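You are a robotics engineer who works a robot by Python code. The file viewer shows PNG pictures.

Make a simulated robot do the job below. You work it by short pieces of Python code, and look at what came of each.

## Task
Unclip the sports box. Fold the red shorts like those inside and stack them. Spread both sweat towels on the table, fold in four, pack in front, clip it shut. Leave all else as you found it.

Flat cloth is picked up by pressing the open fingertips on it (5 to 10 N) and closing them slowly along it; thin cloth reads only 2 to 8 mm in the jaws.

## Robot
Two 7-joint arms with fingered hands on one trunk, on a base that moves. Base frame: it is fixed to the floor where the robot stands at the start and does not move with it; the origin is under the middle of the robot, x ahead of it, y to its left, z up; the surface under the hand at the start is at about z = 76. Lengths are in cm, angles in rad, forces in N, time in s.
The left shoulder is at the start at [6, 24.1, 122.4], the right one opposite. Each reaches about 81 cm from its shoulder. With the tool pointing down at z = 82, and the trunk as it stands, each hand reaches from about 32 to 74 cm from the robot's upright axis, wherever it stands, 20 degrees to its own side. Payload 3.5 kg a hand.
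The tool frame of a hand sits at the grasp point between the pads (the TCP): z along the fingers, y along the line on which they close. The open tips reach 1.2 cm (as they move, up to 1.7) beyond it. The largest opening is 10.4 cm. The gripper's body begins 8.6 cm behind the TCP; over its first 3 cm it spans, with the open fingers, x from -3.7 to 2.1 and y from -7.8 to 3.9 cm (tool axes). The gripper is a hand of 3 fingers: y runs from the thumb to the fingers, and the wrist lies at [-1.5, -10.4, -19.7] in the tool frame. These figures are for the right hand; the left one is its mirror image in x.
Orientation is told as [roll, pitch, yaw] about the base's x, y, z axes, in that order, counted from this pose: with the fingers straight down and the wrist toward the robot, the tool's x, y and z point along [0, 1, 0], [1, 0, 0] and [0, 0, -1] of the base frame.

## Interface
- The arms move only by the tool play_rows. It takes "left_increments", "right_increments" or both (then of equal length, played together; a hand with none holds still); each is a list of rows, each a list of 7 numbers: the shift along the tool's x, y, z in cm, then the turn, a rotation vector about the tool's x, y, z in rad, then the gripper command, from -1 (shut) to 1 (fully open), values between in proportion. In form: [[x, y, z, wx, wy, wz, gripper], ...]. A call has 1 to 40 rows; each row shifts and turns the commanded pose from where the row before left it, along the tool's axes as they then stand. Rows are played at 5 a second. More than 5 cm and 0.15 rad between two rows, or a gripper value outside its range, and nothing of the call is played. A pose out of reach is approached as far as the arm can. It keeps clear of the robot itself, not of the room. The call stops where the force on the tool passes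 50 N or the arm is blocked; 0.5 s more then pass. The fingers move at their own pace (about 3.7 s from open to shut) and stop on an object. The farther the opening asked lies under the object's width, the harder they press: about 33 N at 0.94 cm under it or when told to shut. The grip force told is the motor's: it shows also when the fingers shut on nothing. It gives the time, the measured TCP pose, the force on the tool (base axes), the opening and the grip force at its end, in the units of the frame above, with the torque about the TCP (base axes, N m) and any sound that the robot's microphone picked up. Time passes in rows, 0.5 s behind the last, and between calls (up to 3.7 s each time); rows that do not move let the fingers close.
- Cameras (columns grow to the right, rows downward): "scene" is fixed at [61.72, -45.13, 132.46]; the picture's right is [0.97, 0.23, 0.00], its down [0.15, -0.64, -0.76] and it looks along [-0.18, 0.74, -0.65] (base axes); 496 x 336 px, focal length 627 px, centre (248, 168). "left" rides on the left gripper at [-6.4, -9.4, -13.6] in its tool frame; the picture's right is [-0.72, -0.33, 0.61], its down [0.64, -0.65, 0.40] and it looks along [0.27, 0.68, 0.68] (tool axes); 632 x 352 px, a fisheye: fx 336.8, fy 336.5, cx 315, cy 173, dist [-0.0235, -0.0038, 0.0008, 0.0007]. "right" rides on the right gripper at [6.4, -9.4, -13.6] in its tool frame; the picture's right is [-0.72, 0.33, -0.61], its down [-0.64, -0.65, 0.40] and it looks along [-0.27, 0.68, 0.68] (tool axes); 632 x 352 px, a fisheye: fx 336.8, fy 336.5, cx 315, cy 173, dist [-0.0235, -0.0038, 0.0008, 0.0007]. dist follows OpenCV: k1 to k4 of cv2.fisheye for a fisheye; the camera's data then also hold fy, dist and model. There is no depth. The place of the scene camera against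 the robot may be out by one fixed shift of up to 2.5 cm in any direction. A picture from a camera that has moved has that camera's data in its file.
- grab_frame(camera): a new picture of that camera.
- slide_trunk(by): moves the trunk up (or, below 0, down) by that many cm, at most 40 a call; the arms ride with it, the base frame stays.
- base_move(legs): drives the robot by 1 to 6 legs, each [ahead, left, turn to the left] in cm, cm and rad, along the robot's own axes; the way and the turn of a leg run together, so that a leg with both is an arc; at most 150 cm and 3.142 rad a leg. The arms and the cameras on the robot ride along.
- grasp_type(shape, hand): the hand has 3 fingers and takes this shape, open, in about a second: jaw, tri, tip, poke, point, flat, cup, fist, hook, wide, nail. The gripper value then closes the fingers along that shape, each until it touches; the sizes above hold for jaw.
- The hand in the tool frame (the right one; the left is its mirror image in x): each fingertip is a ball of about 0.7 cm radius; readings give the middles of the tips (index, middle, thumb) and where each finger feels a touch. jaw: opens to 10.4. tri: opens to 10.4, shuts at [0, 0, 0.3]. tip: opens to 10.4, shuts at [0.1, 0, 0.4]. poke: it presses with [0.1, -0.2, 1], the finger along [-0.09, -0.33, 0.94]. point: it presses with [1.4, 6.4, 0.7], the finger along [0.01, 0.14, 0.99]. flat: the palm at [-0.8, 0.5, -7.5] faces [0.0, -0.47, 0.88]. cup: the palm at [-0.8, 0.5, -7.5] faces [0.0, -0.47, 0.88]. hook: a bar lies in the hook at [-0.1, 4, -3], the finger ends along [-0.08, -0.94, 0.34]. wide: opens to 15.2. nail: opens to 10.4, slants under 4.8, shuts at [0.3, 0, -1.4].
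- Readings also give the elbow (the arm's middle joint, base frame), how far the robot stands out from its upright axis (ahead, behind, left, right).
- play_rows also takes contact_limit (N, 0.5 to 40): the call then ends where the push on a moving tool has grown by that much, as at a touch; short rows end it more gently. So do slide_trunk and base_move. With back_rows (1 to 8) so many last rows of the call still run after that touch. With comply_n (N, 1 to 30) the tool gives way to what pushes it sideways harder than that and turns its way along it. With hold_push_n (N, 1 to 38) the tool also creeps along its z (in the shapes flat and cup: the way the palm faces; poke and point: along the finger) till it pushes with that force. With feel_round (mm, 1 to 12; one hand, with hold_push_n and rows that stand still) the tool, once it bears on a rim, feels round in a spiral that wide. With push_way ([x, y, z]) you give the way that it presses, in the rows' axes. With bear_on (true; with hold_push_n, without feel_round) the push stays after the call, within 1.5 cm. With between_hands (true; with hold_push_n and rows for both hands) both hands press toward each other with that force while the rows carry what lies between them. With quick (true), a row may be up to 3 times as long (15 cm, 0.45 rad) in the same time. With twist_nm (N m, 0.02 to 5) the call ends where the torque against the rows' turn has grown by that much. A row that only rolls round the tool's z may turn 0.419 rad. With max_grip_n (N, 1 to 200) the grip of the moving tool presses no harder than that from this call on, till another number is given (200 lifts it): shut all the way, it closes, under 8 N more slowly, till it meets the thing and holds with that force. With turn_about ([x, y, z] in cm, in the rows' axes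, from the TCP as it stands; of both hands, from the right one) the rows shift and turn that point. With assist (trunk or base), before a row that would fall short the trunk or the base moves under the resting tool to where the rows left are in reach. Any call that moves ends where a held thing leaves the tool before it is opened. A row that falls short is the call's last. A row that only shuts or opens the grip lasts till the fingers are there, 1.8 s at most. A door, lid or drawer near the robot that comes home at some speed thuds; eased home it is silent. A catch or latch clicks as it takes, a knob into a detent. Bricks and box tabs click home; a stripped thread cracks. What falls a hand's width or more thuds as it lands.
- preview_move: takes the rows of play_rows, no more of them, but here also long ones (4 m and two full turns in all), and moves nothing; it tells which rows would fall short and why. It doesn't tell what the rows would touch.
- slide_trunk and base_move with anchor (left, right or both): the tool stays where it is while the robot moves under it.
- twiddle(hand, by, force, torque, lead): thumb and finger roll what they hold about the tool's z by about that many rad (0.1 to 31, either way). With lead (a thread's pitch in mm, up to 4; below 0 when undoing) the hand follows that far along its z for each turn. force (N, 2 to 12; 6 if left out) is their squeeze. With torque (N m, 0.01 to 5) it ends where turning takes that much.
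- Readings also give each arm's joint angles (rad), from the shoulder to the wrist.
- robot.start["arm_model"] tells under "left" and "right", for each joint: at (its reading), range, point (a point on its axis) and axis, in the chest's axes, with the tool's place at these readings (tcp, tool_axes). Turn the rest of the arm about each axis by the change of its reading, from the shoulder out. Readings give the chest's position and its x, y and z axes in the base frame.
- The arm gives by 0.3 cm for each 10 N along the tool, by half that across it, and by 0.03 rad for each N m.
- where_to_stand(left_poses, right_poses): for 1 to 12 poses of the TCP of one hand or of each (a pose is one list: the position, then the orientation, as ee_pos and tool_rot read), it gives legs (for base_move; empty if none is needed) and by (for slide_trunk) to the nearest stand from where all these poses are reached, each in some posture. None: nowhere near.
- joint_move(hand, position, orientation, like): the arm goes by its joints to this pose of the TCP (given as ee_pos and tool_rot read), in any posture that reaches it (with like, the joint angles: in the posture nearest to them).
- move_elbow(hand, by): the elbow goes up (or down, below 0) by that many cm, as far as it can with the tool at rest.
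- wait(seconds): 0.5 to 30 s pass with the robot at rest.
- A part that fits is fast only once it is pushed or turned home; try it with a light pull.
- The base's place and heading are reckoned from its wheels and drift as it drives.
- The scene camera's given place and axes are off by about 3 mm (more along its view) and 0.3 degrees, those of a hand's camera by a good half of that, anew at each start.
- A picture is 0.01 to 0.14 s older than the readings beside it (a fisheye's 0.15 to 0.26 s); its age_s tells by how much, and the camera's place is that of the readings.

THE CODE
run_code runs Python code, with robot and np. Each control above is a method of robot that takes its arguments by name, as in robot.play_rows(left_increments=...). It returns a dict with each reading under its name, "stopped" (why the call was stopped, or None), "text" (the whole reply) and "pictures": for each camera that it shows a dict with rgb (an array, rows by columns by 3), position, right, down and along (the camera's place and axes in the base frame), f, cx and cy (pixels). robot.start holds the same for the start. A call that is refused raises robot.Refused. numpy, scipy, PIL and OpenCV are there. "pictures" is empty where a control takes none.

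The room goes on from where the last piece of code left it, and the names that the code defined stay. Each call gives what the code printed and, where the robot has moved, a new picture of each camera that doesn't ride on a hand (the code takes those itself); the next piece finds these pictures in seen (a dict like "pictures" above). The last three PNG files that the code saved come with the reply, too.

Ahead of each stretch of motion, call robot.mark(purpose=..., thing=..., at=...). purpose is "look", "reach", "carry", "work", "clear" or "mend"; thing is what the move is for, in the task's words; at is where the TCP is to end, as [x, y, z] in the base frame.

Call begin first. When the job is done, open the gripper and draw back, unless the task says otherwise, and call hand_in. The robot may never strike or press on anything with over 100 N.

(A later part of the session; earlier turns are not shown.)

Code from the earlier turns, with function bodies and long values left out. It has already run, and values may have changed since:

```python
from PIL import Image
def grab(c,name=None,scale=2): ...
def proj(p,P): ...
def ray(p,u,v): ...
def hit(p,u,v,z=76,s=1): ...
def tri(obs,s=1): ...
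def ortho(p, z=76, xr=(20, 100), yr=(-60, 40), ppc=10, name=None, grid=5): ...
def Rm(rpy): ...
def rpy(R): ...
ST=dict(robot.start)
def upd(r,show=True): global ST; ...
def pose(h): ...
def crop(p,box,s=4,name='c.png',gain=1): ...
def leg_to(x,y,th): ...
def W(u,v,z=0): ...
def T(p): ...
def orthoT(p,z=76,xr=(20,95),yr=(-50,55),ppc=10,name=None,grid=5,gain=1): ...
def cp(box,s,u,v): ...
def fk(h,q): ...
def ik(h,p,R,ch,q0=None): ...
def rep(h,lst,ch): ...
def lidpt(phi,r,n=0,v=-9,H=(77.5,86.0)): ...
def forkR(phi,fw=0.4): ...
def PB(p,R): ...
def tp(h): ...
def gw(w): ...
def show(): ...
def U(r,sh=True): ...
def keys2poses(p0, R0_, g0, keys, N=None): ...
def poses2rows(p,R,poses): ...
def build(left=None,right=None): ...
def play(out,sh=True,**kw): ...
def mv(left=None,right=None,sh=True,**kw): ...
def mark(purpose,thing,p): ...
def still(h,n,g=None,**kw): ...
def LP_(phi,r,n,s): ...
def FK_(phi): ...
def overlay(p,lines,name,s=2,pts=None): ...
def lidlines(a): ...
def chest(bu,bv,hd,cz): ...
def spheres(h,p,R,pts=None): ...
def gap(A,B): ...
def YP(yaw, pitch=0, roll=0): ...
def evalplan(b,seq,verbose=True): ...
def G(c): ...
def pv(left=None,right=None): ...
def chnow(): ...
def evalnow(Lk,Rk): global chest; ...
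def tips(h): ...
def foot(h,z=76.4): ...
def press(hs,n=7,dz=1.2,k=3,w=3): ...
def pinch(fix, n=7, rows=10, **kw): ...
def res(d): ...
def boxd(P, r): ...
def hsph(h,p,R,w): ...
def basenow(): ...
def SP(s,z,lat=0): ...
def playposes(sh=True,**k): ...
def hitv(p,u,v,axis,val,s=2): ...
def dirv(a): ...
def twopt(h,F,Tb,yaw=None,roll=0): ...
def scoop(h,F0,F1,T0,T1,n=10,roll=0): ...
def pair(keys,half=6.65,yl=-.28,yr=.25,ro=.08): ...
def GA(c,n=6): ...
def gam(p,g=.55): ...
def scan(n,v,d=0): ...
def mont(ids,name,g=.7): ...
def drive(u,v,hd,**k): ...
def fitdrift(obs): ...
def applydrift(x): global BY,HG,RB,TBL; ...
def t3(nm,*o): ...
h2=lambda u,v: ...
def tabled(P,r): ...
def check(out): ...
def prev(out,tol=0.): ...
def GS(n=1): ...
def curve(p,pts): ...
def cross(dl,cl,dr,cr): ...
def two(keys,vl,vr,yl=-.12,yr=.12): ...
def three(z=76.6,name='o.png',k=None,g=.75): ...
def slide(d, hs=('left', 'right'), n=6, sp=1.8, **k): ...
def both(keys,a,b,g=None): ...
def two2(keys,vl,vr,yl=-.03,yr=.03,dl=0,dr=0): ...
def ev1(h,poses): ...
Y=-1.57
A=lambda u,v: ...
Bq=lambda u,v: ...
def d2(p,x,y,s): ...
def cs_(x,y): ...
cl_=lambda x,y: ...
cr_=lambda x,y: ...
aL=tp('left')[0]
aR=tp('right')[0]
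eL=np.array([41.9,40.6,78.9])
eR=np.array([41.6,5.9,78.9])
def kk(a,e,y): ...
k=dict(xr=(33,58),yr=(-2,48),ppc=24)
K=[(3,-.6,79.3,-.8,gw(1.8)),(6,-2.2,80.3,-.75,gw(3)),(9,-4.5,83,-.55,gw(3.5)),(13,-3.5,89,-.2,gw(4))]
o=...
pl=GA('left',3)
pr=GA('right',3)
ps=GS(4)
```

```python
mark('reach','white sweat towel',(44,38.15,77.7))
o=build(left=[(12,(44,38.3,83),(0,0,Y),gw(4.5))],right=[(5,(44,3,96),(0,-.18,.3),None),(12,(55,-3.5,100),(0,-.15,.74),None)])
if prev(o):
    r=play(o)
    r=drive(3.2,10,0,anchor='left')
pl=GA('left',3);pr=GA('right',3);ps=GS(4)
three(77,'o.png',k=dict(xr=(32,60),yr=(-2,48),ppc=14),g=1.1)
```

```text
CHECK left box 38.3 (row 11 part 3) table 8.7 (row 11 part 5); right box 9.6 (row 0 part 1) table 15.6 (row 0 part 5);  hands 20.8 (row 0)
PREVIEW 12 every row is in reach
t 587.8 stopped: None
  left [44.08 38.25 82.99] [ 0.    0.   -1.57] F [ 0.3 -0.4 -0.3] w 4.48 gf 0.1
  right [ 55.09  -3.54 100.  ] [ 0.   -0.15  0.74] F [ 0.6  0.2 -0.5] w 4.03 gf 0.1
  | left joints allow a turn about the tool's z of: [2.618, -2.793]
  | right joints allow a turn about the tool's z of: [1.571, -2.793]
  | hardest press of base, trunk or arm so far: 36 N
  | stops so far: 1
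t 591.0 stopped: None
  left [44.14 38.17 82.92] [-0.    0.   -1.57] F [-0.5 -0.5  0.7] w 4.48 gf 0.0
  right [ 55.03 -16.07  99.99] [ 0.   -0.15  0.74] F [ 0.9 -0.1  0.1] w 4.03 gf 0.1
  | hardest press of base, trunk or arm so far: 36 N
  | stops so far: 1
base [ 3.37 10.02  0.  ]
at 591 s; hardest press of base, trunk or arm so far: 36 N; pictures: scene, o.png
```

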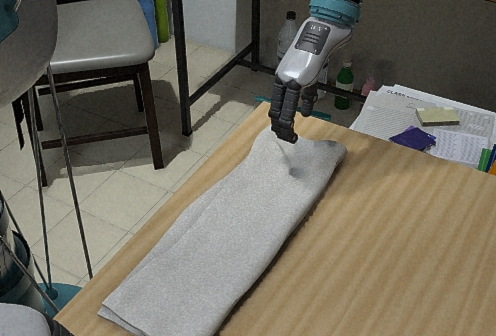

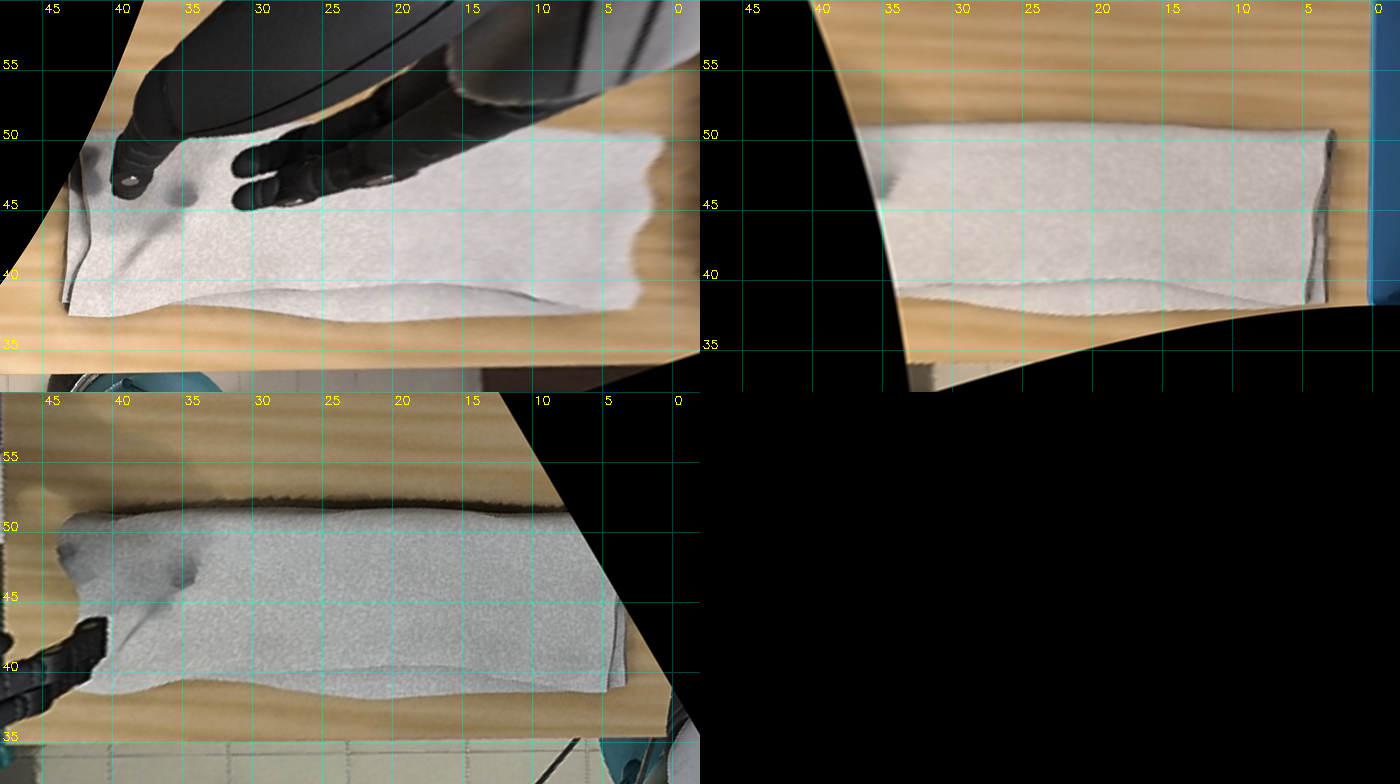

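```python
o=build(left=[(4,(44.1,38.2,78.4),(0,0,Y),gw(4.5))])
r=play(o,False)
r=press(['left'],7,dz=.7)
r=pinch({'left':0},7,rows=9,max_grip_n=15)
print(tips('left').round(1))
pl=GA('left',3);ps=GS(3)
Image.fromarray(gam(pl,1.1)['rgb']).resize((1264,704),Image.LANCZOS).save('h.png')
Image.fromarray(ps['rgb'][60:260,150:400]).resize((1250,1000),Image.LANCZOS).save('s.png')
```

```text
| left joints allow a turn about the tool's z of: [2.094, -3.665]
  | hardest press of base, trunk or arm so far: 36 N
  | stops so far: 1
t 593.8 stopped: None
  left [44.09 38.11 77.72] [ 0.   -0.   -1.57] F [-1.6 -0.1  8.6] w 4.33 gf 0.0
  right [ 54.97 -16.13  99.99] [ 0.   -0.15  0.74] F [0.9 0.2 0.1] w 4.03 gf 0.1
  | left_mean force: [-1.48, 0.51, 7.94]
  | right_mean force: [0.87, -0.11, -0.15]
  | left joints allow a turn about the tool's z of: [2.094, -5.236]
  | hardest press of base, trunk or arm so far: 36 N
  | stops so far: 1
t 597.7 stopped: None
  left [44.08 38.02 77.65] [ 0.   -0.   -1.57] F [-1.4 -0.8  7.3] w 1.33 gf 14.7
  right [ 54.98 -16.13  99.99] [ 0.   -0.15  0.74] F [ 1.   0.1 -0.1] w 4.03 gf 0.2
  | left_mean force: [-0.91, -0.62, 6.76]
  | right_mean force: [0.89, -0.12, -0.15]
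  | left joints allow a turn about the tool's z of: [2.094, -5.236]
  | hardest press of base, trunk or arm so far: 36 N
  | stops so far: 1
[[43.6 36.8 77.3]
 [45.2 36.7 77.4]
 [43.9 38.9 77.5]]
at 598 s; hardest press of base, trunk or arm so far: 36 N; pictures: scene, h.png, s.png
```

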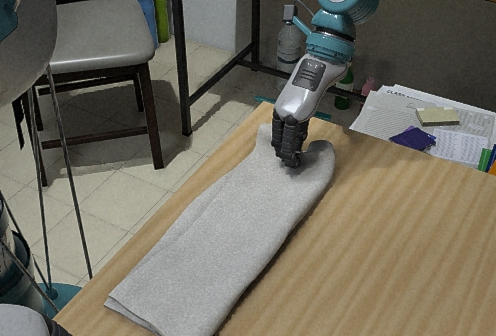

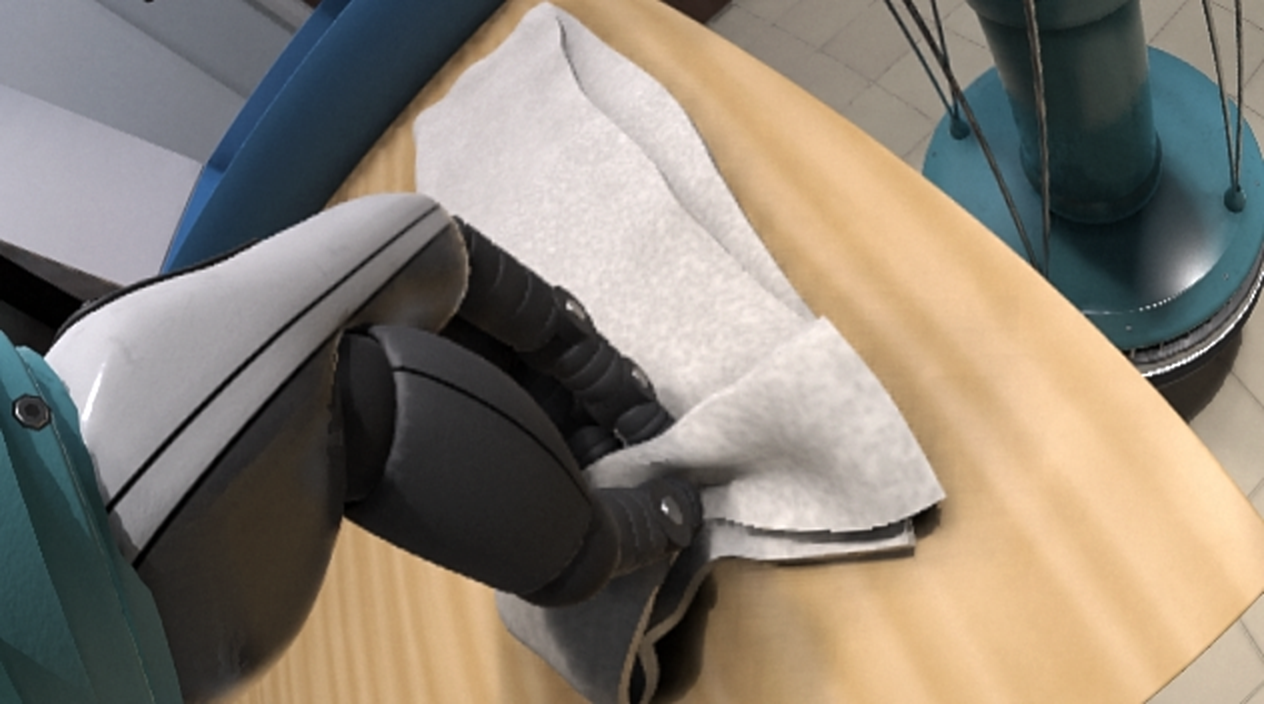

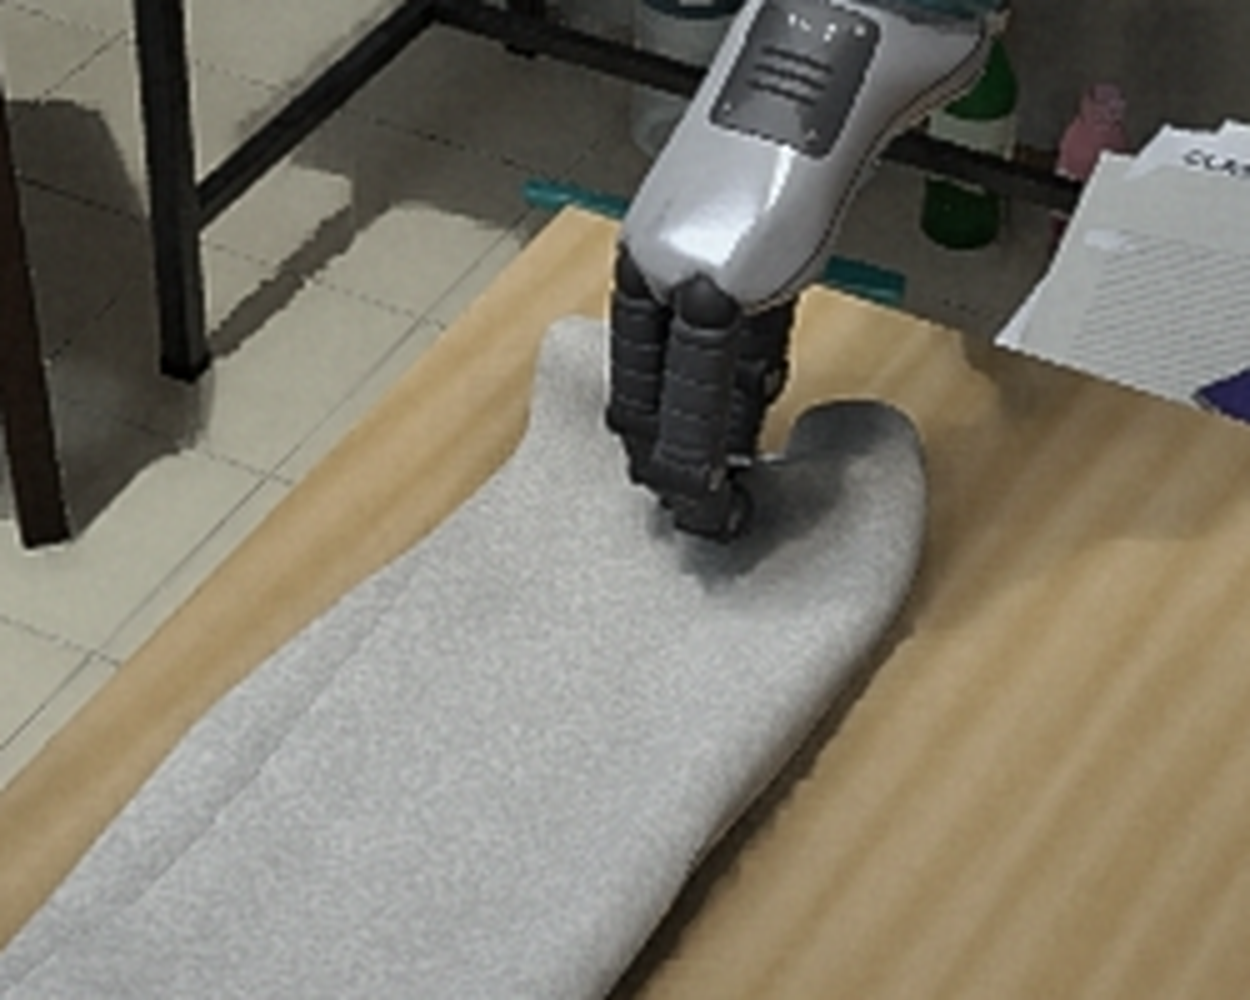

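```python
pr=GA('right',3)
Image.fromarray(orthoT(gam(pr,1),76.6,xr=(32,56),yr=(-2,20),ppc=25)).save('o.png')
mark('work','white sweat towel',(44.2,9.9,79.9))
K=[(3,37.2,81.5,.05),(7,33,87,.2),(12,25,89.7,.42),(17,17.2,87.5,.62),(21,12,83.2,.72),(24,10.0,80.1,.75)]
o=build(left=[(t,(44.15,v,z),(0,p,Y),-1) for t,v,z,p in K])
if prev(o):
    r=play({'left':o['left'][:12]})
pl=GA('left',2);pr=GA('right',2);ps=GS(2)
Image.fromarray(np.vstack([gam(pl,1)['rgb'],gam(pr,1)['rgb']])).resize((1264,1408),Image.LANCZOS).save('h.png')
Image.fromarray(ps['rgb']).resize((1488,1008),Image.LANCZOS).save('s.png')
```

```text
CHECK left box 4.5 (row 23 part 9) table 3.9 (row 23 part 3);  hands 15.0 (row 23)
PREVIEW 24 every row is in reach
t 600.6 stopped: None
  left [44.19 25.17 89.39] [-0.    0.42 -1.57] F [-0.7  1.7 -0.4] w 0.96 gf 14.9
  right [ 55.02 -16.08 100.  ] [ 0.   -0.15  0.74] F [ 0.7  0.5 -0.4] w 4.03 gf 0.1
  | left joints allow a turn about the tool's z of: [2.793, -2.269]
  | hardest press of base, trunk or arm so far: 36 N
  | stops so far: 1
at 601 s; hardest press of base, trunk or arm so far: 36 N; pictures: scene, o.png, h.png, s.png
```

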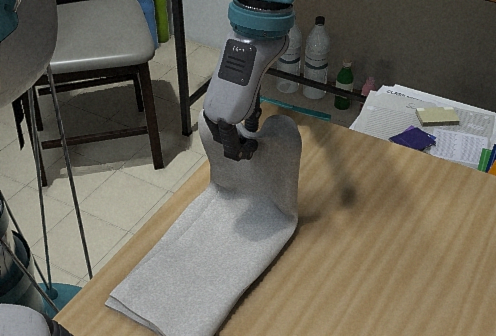

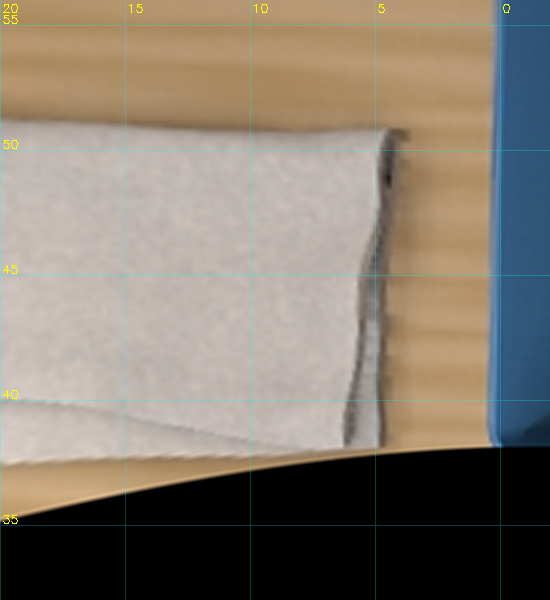

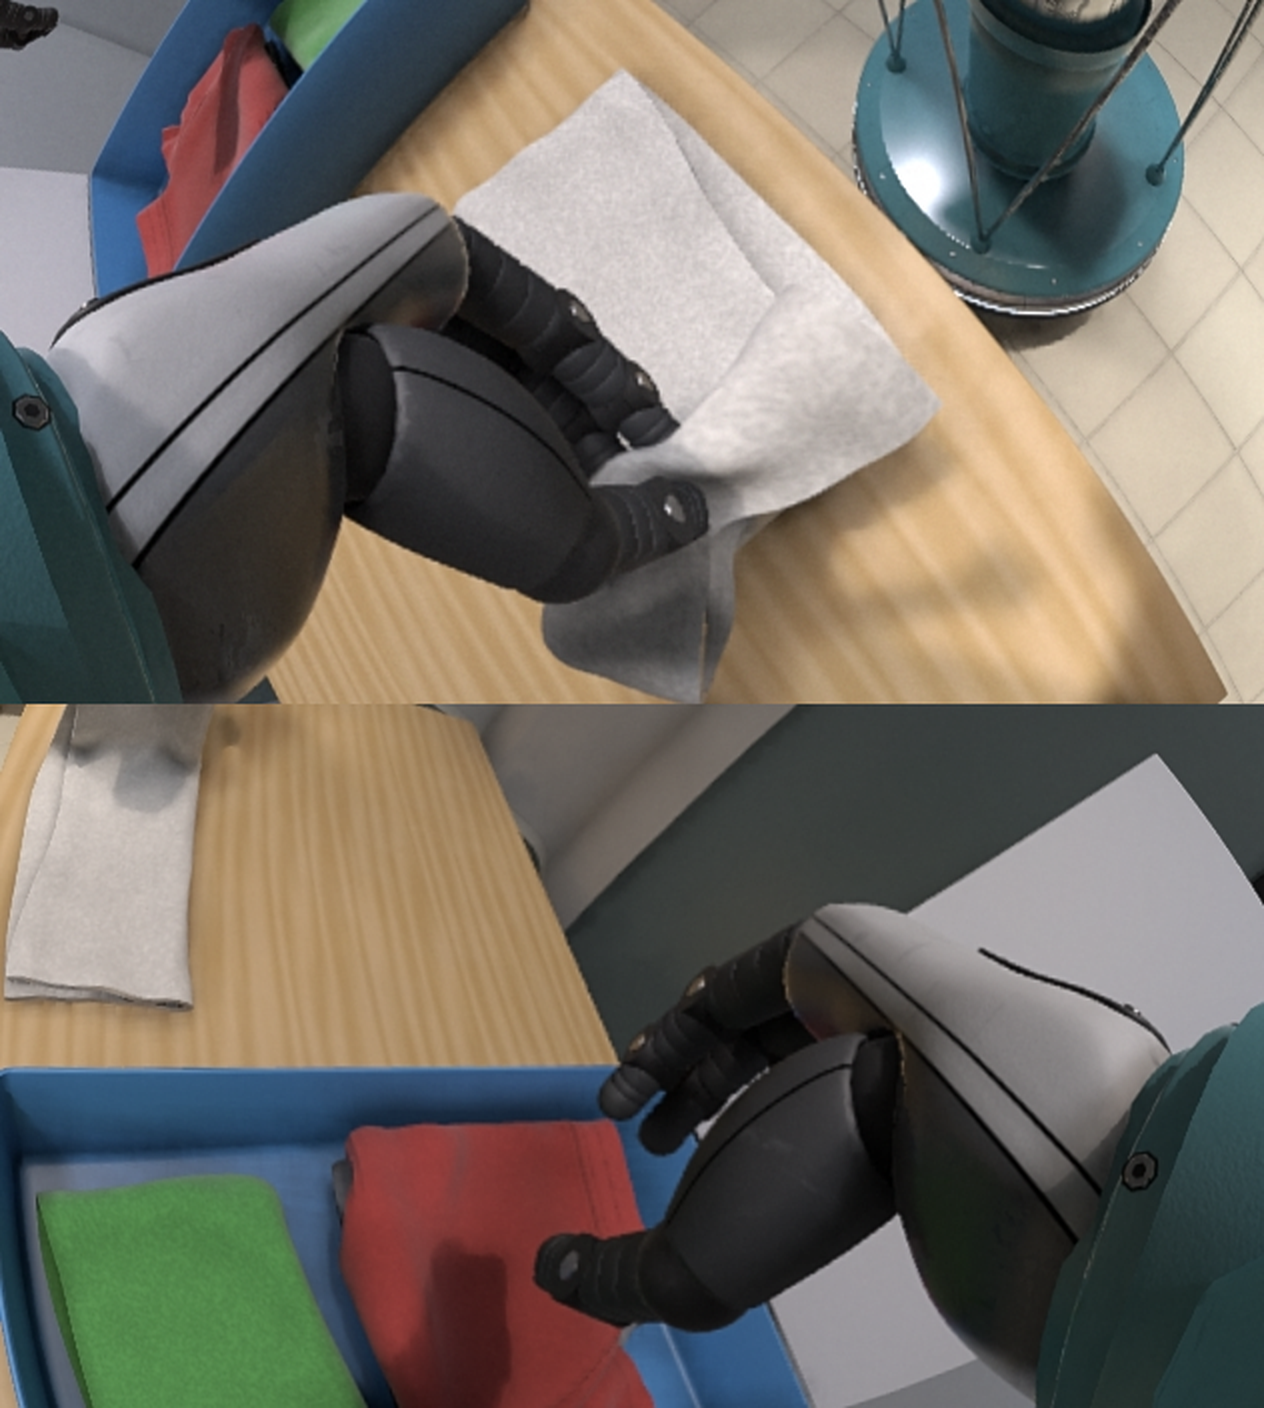

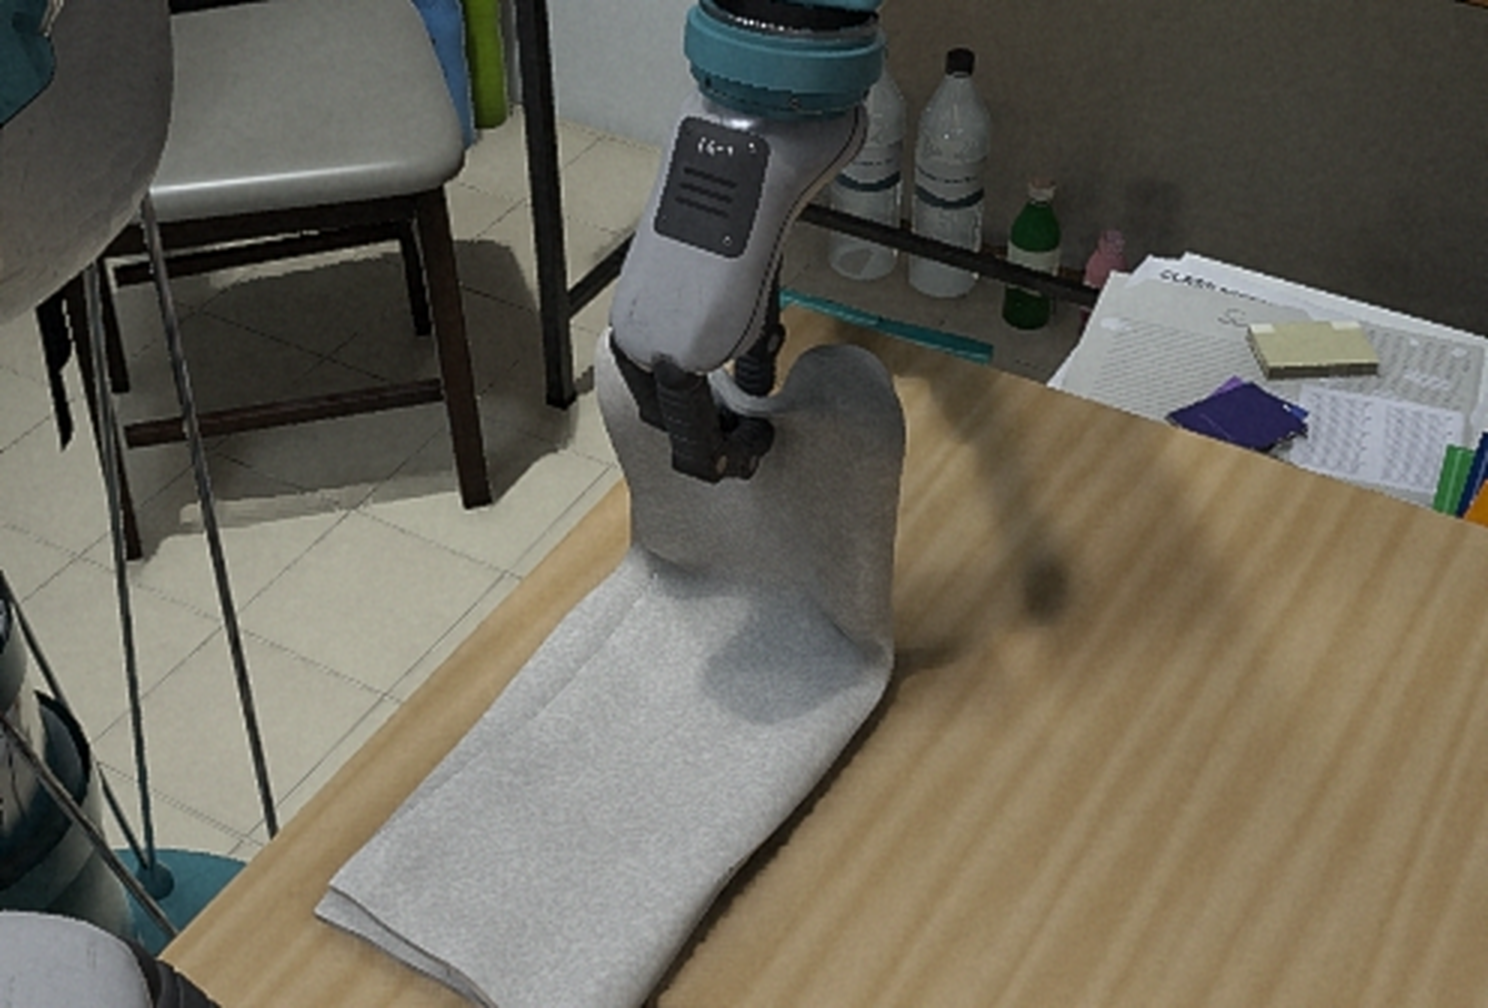

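```python
r=play({'left':o['left'][12:]})
pl=GA('left',2);pr=GA('right',3);ps=GS(3)
Image.fromarray(np.vstack([gam(pl,1)['rgb'],gam(pr,1)['rgb']])).resize((1264,1408),Image.LANCZOS).save('h.png')
Image.fromarray(ps['rgb']).resize((1488,1008),Image.LANCZOS).save('s.png')
three(77.3,'o.png',k=dict(xr=(32,58),yr=(-2,32),ppc=18),g=1.1)
```

```text
t 603.9 stopped: None
  left [44.19 10.19 79.8 ] [-0.    0.75 -1.57] F [-0.9  1.9 -0.1] w 0.85 gf 15.1
  right [ 55.03 -16.11  99.98] [ 0.   -0.15  0.74] F [ 0.8  0.6 -0.6] w 4.03 gf 0.0
  | left joints allow a turn about the tool's z of: [0.524, -1.571]
  | hardest press of base, trunk or arm so far: 36 N
  | stops so far: 1
at 604 s; hardest press of base, trunk or arm so far: 36 N; pictures: scene, h.png, s.png, o.png
```

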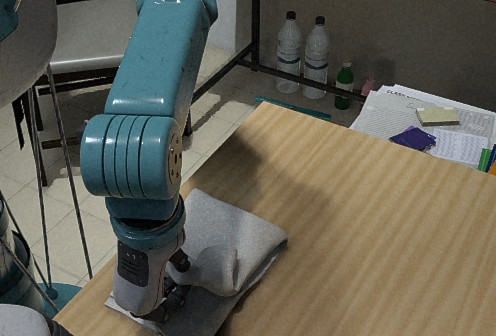

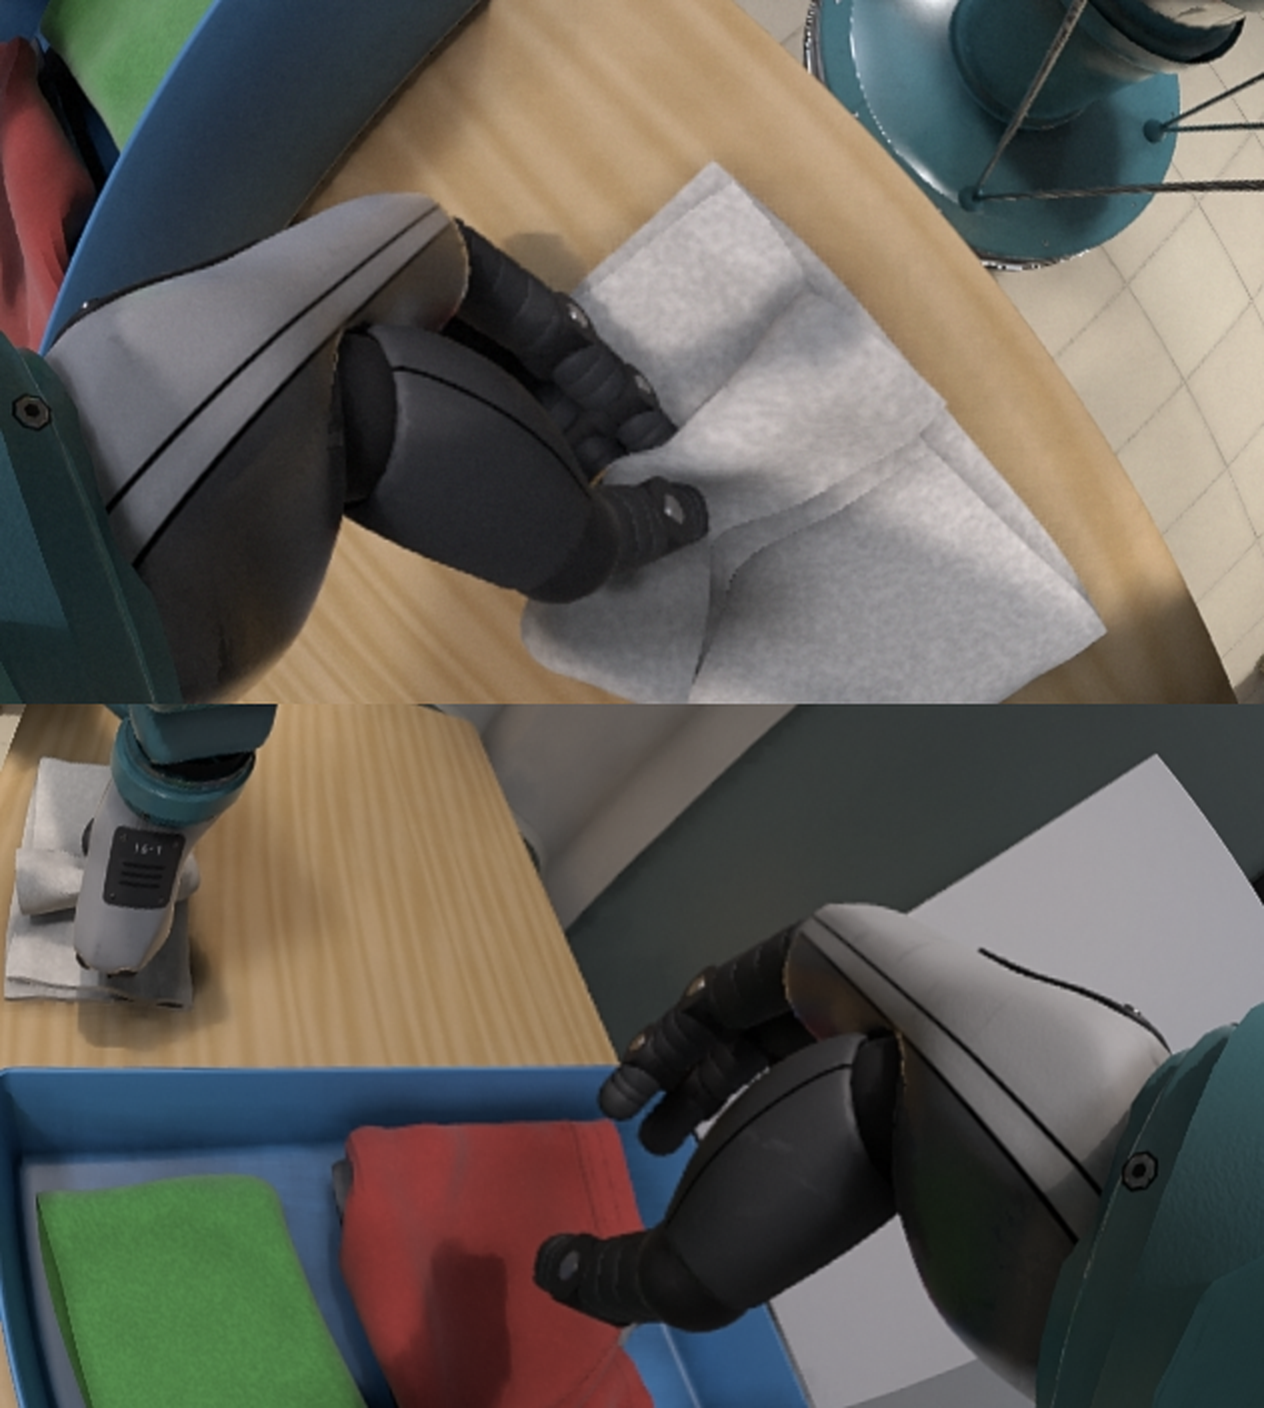

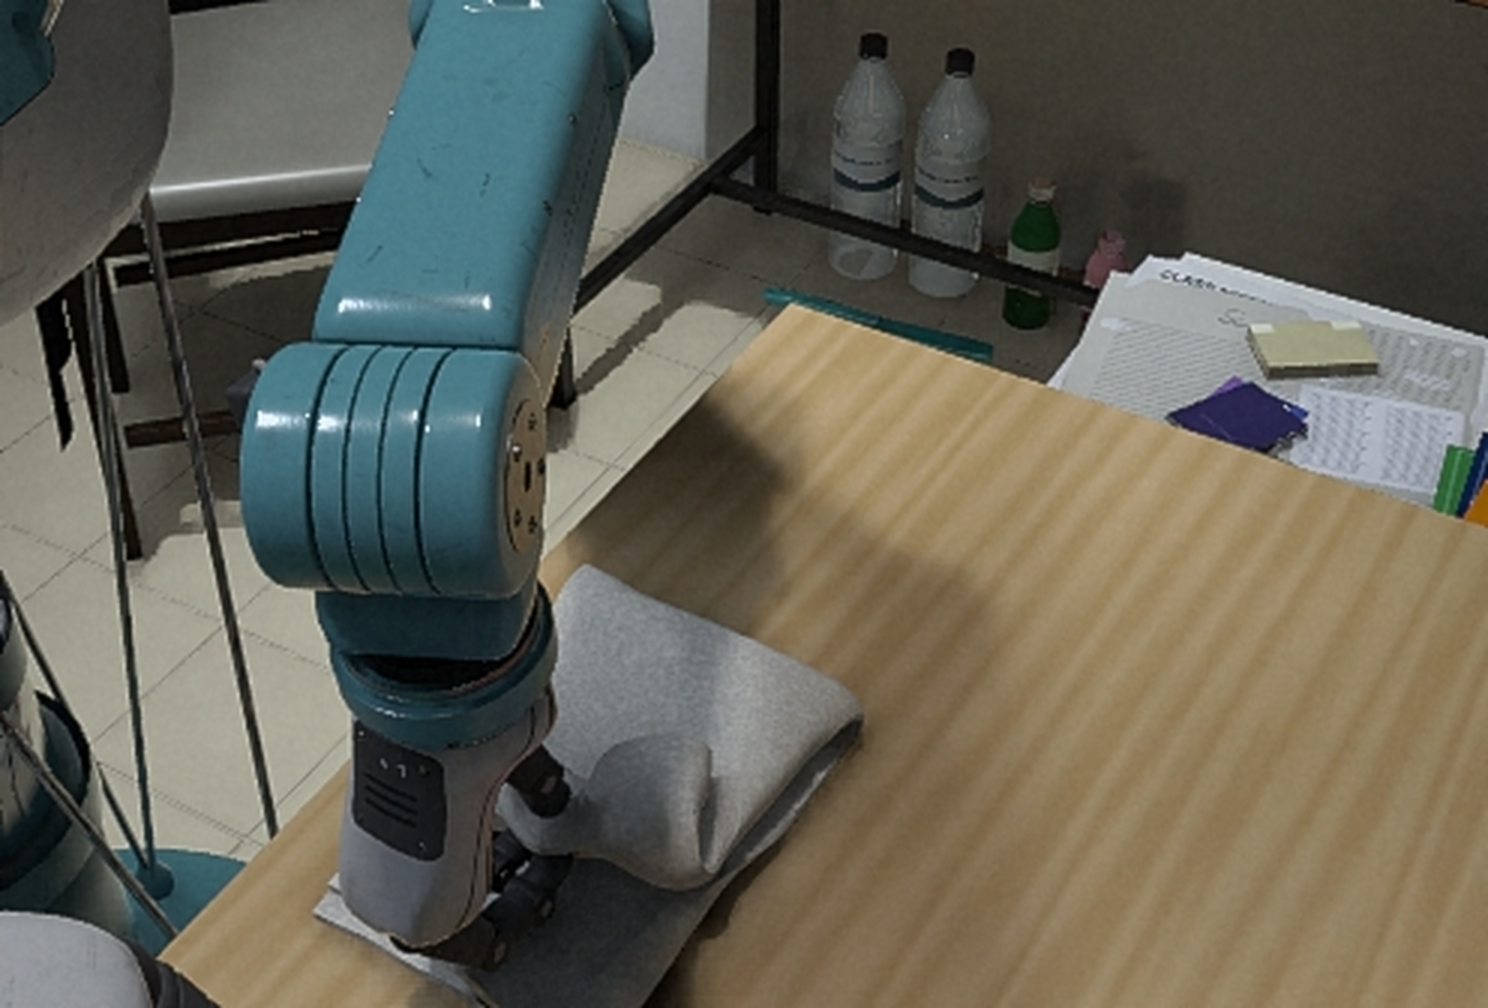

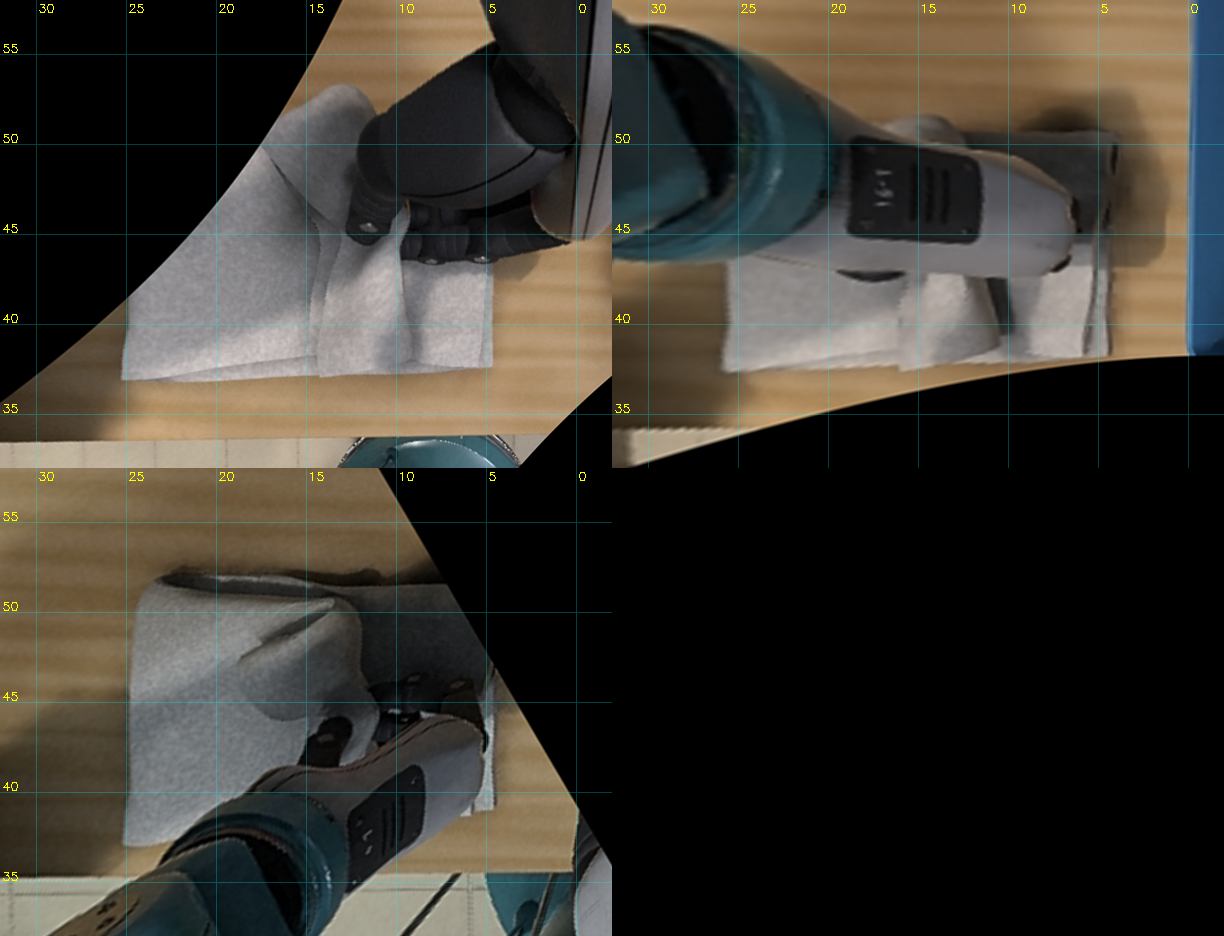

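```python
K=[(2,8.8,79.9,.75,-1),(5,8.0,80.4,.72,gw(1.9)),(8,6.6,81.6,.66,gw(3.4)),(11,5.6,85,.5,gw(3.8)),(17,11,90,.1,gw(4.6))]
o=build(left=[(t,(44.2,v,z),(0,p,Y),g) for t,v,z,p,g in K])
if prev(o): r=play(o)
pl=GA('left',3);pr=GA('right',3);ps=GS(3)
Image.fromarray(np.vstack([gam(pl,1)['rgb'],gam(pr,1)['rgb']])).resize((1264,1408),Image.LANCZOS).save('h.png')
Image.fromarray(ps['rgb']).resize((1488,1008),Image.LANCZOS).save('s.png')
three(77.5,'o.png',k=dict(xr=(32,58),yr=(-2,32),ppc=18),g=1.1)
```

```text
CHECK left box 2.4 (row 6 part 9) table 3.6 (row 0 part 4);  hands 13.7 (row 6)
PREVIEW 17 every row is in reach
t 607.9 stopped: None
  left [44.16 10.91 89.95] [ 0.    0.11 -1.57] F [ 0.  -0.7 -0.8] w 4.33 gf 0.1
  right [ 55.02 -16.13  99.96] [ 0.   -0.15  0.74] F [ 0.8 -0.1 -0.1] w 4.03 gf 0.1
  | left joints allow a turn about the tool's z of: [2.618, -1.745]
  | hardest press of base, trunk or arm so far: 36 N
  | stops so far: 1
at 608 s; hardest press of base, trunk or arm so far: 36 N; pictures: scene, h.png, s.png, o.png
```

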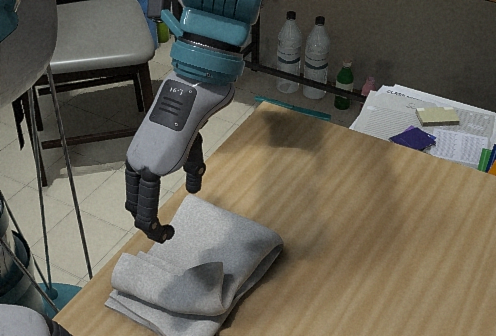

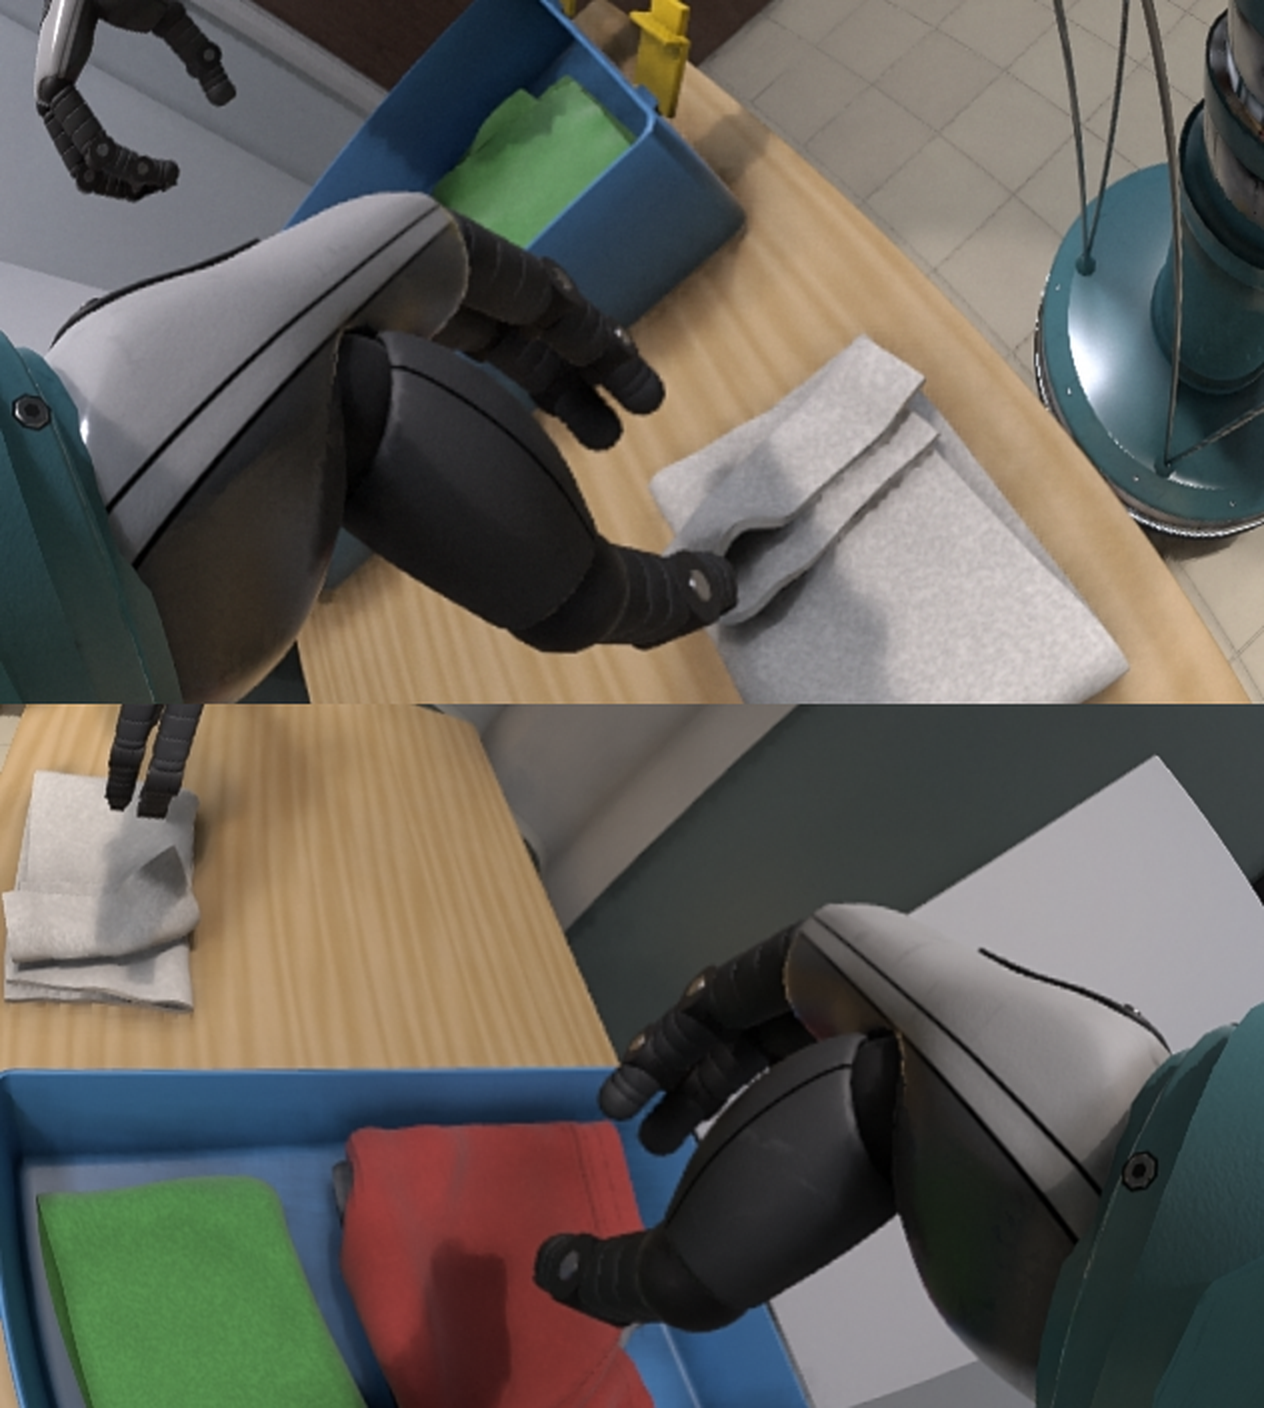

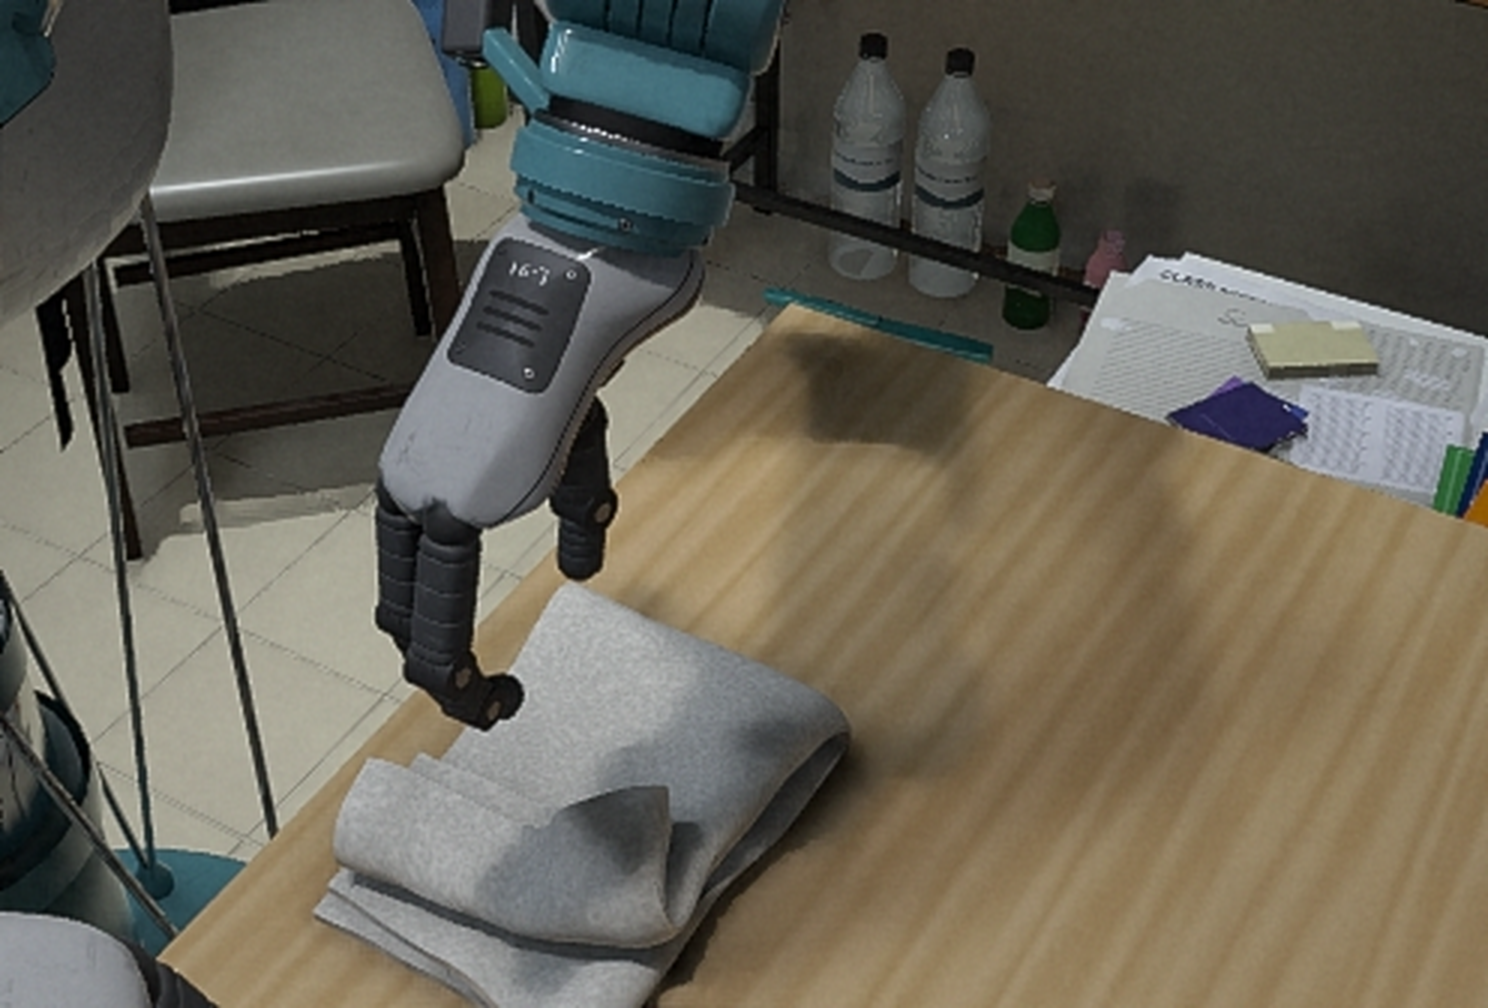

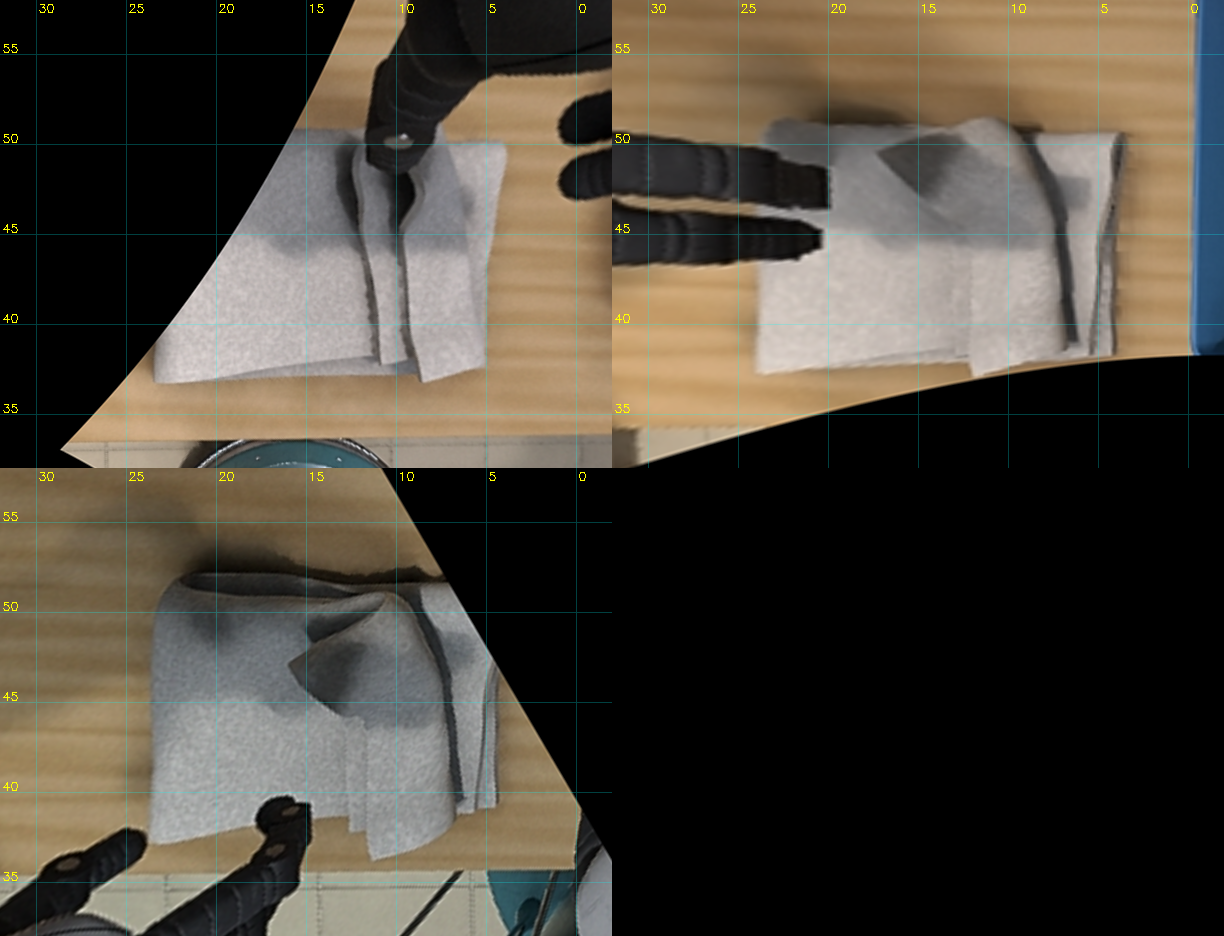

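```python
t3('outer cuff near',d2(pl,923,377,2),d2(ps,368,759,3),d2(pr,3,891-704,2))
t3('inner cuff near',d2(pl,938,433,2),d2(ps,418,754,3))
t3('cuff far',d2(pr,177,847-704,2),d2(ps,667,787,3))
t3('fold near',d2(pl,1128,665,2),d2(ps,567,584,3),d2(pr,35,771-704,2))
t3('cuff roll near',d2(pl,864,337,2),d2(ps,336,858,3),d2(pr,14,958-704,2))
K=[(5,15.2,82.5,-.35,-1),(8,13.8,79.75,-.5,-1),(15,6.5,79.6,-.5,-1),(18,3.6,80.8,-.45,-1),(21,4.5,85,-.35,gw(1.5)),(27,15,86,-.25,gw(4.8))]
o=build(left=[(t,(45,v,z),(0,p,Y),g) for t,v,z,p,g in K]);ok=prev(o)
```

```text
outer cuff near [37.4  9.7 79.9] [0.56, 0.45, 0.16]
inner cuff near [38.1 11.5 78.7] [0.47, 0.47]
cuff far [49.  13.2 81.3] [0.04, 0.04]
fold near [37.1 23.4 77.6] [0.38, 0.22, 0.23]
cuff roll near [38.4  6.1 78.5] [0.82, 0.51, 0.33]
CHECK left box 6.5 (row 18 part 0) table 3.9 (row 14 part 5);  hands 20.6 (row 20)
PREVIEW 27 every row is in reach
at 608 s; hardest press of base, trunk or arm so far: 36 N; pictures: scene
```

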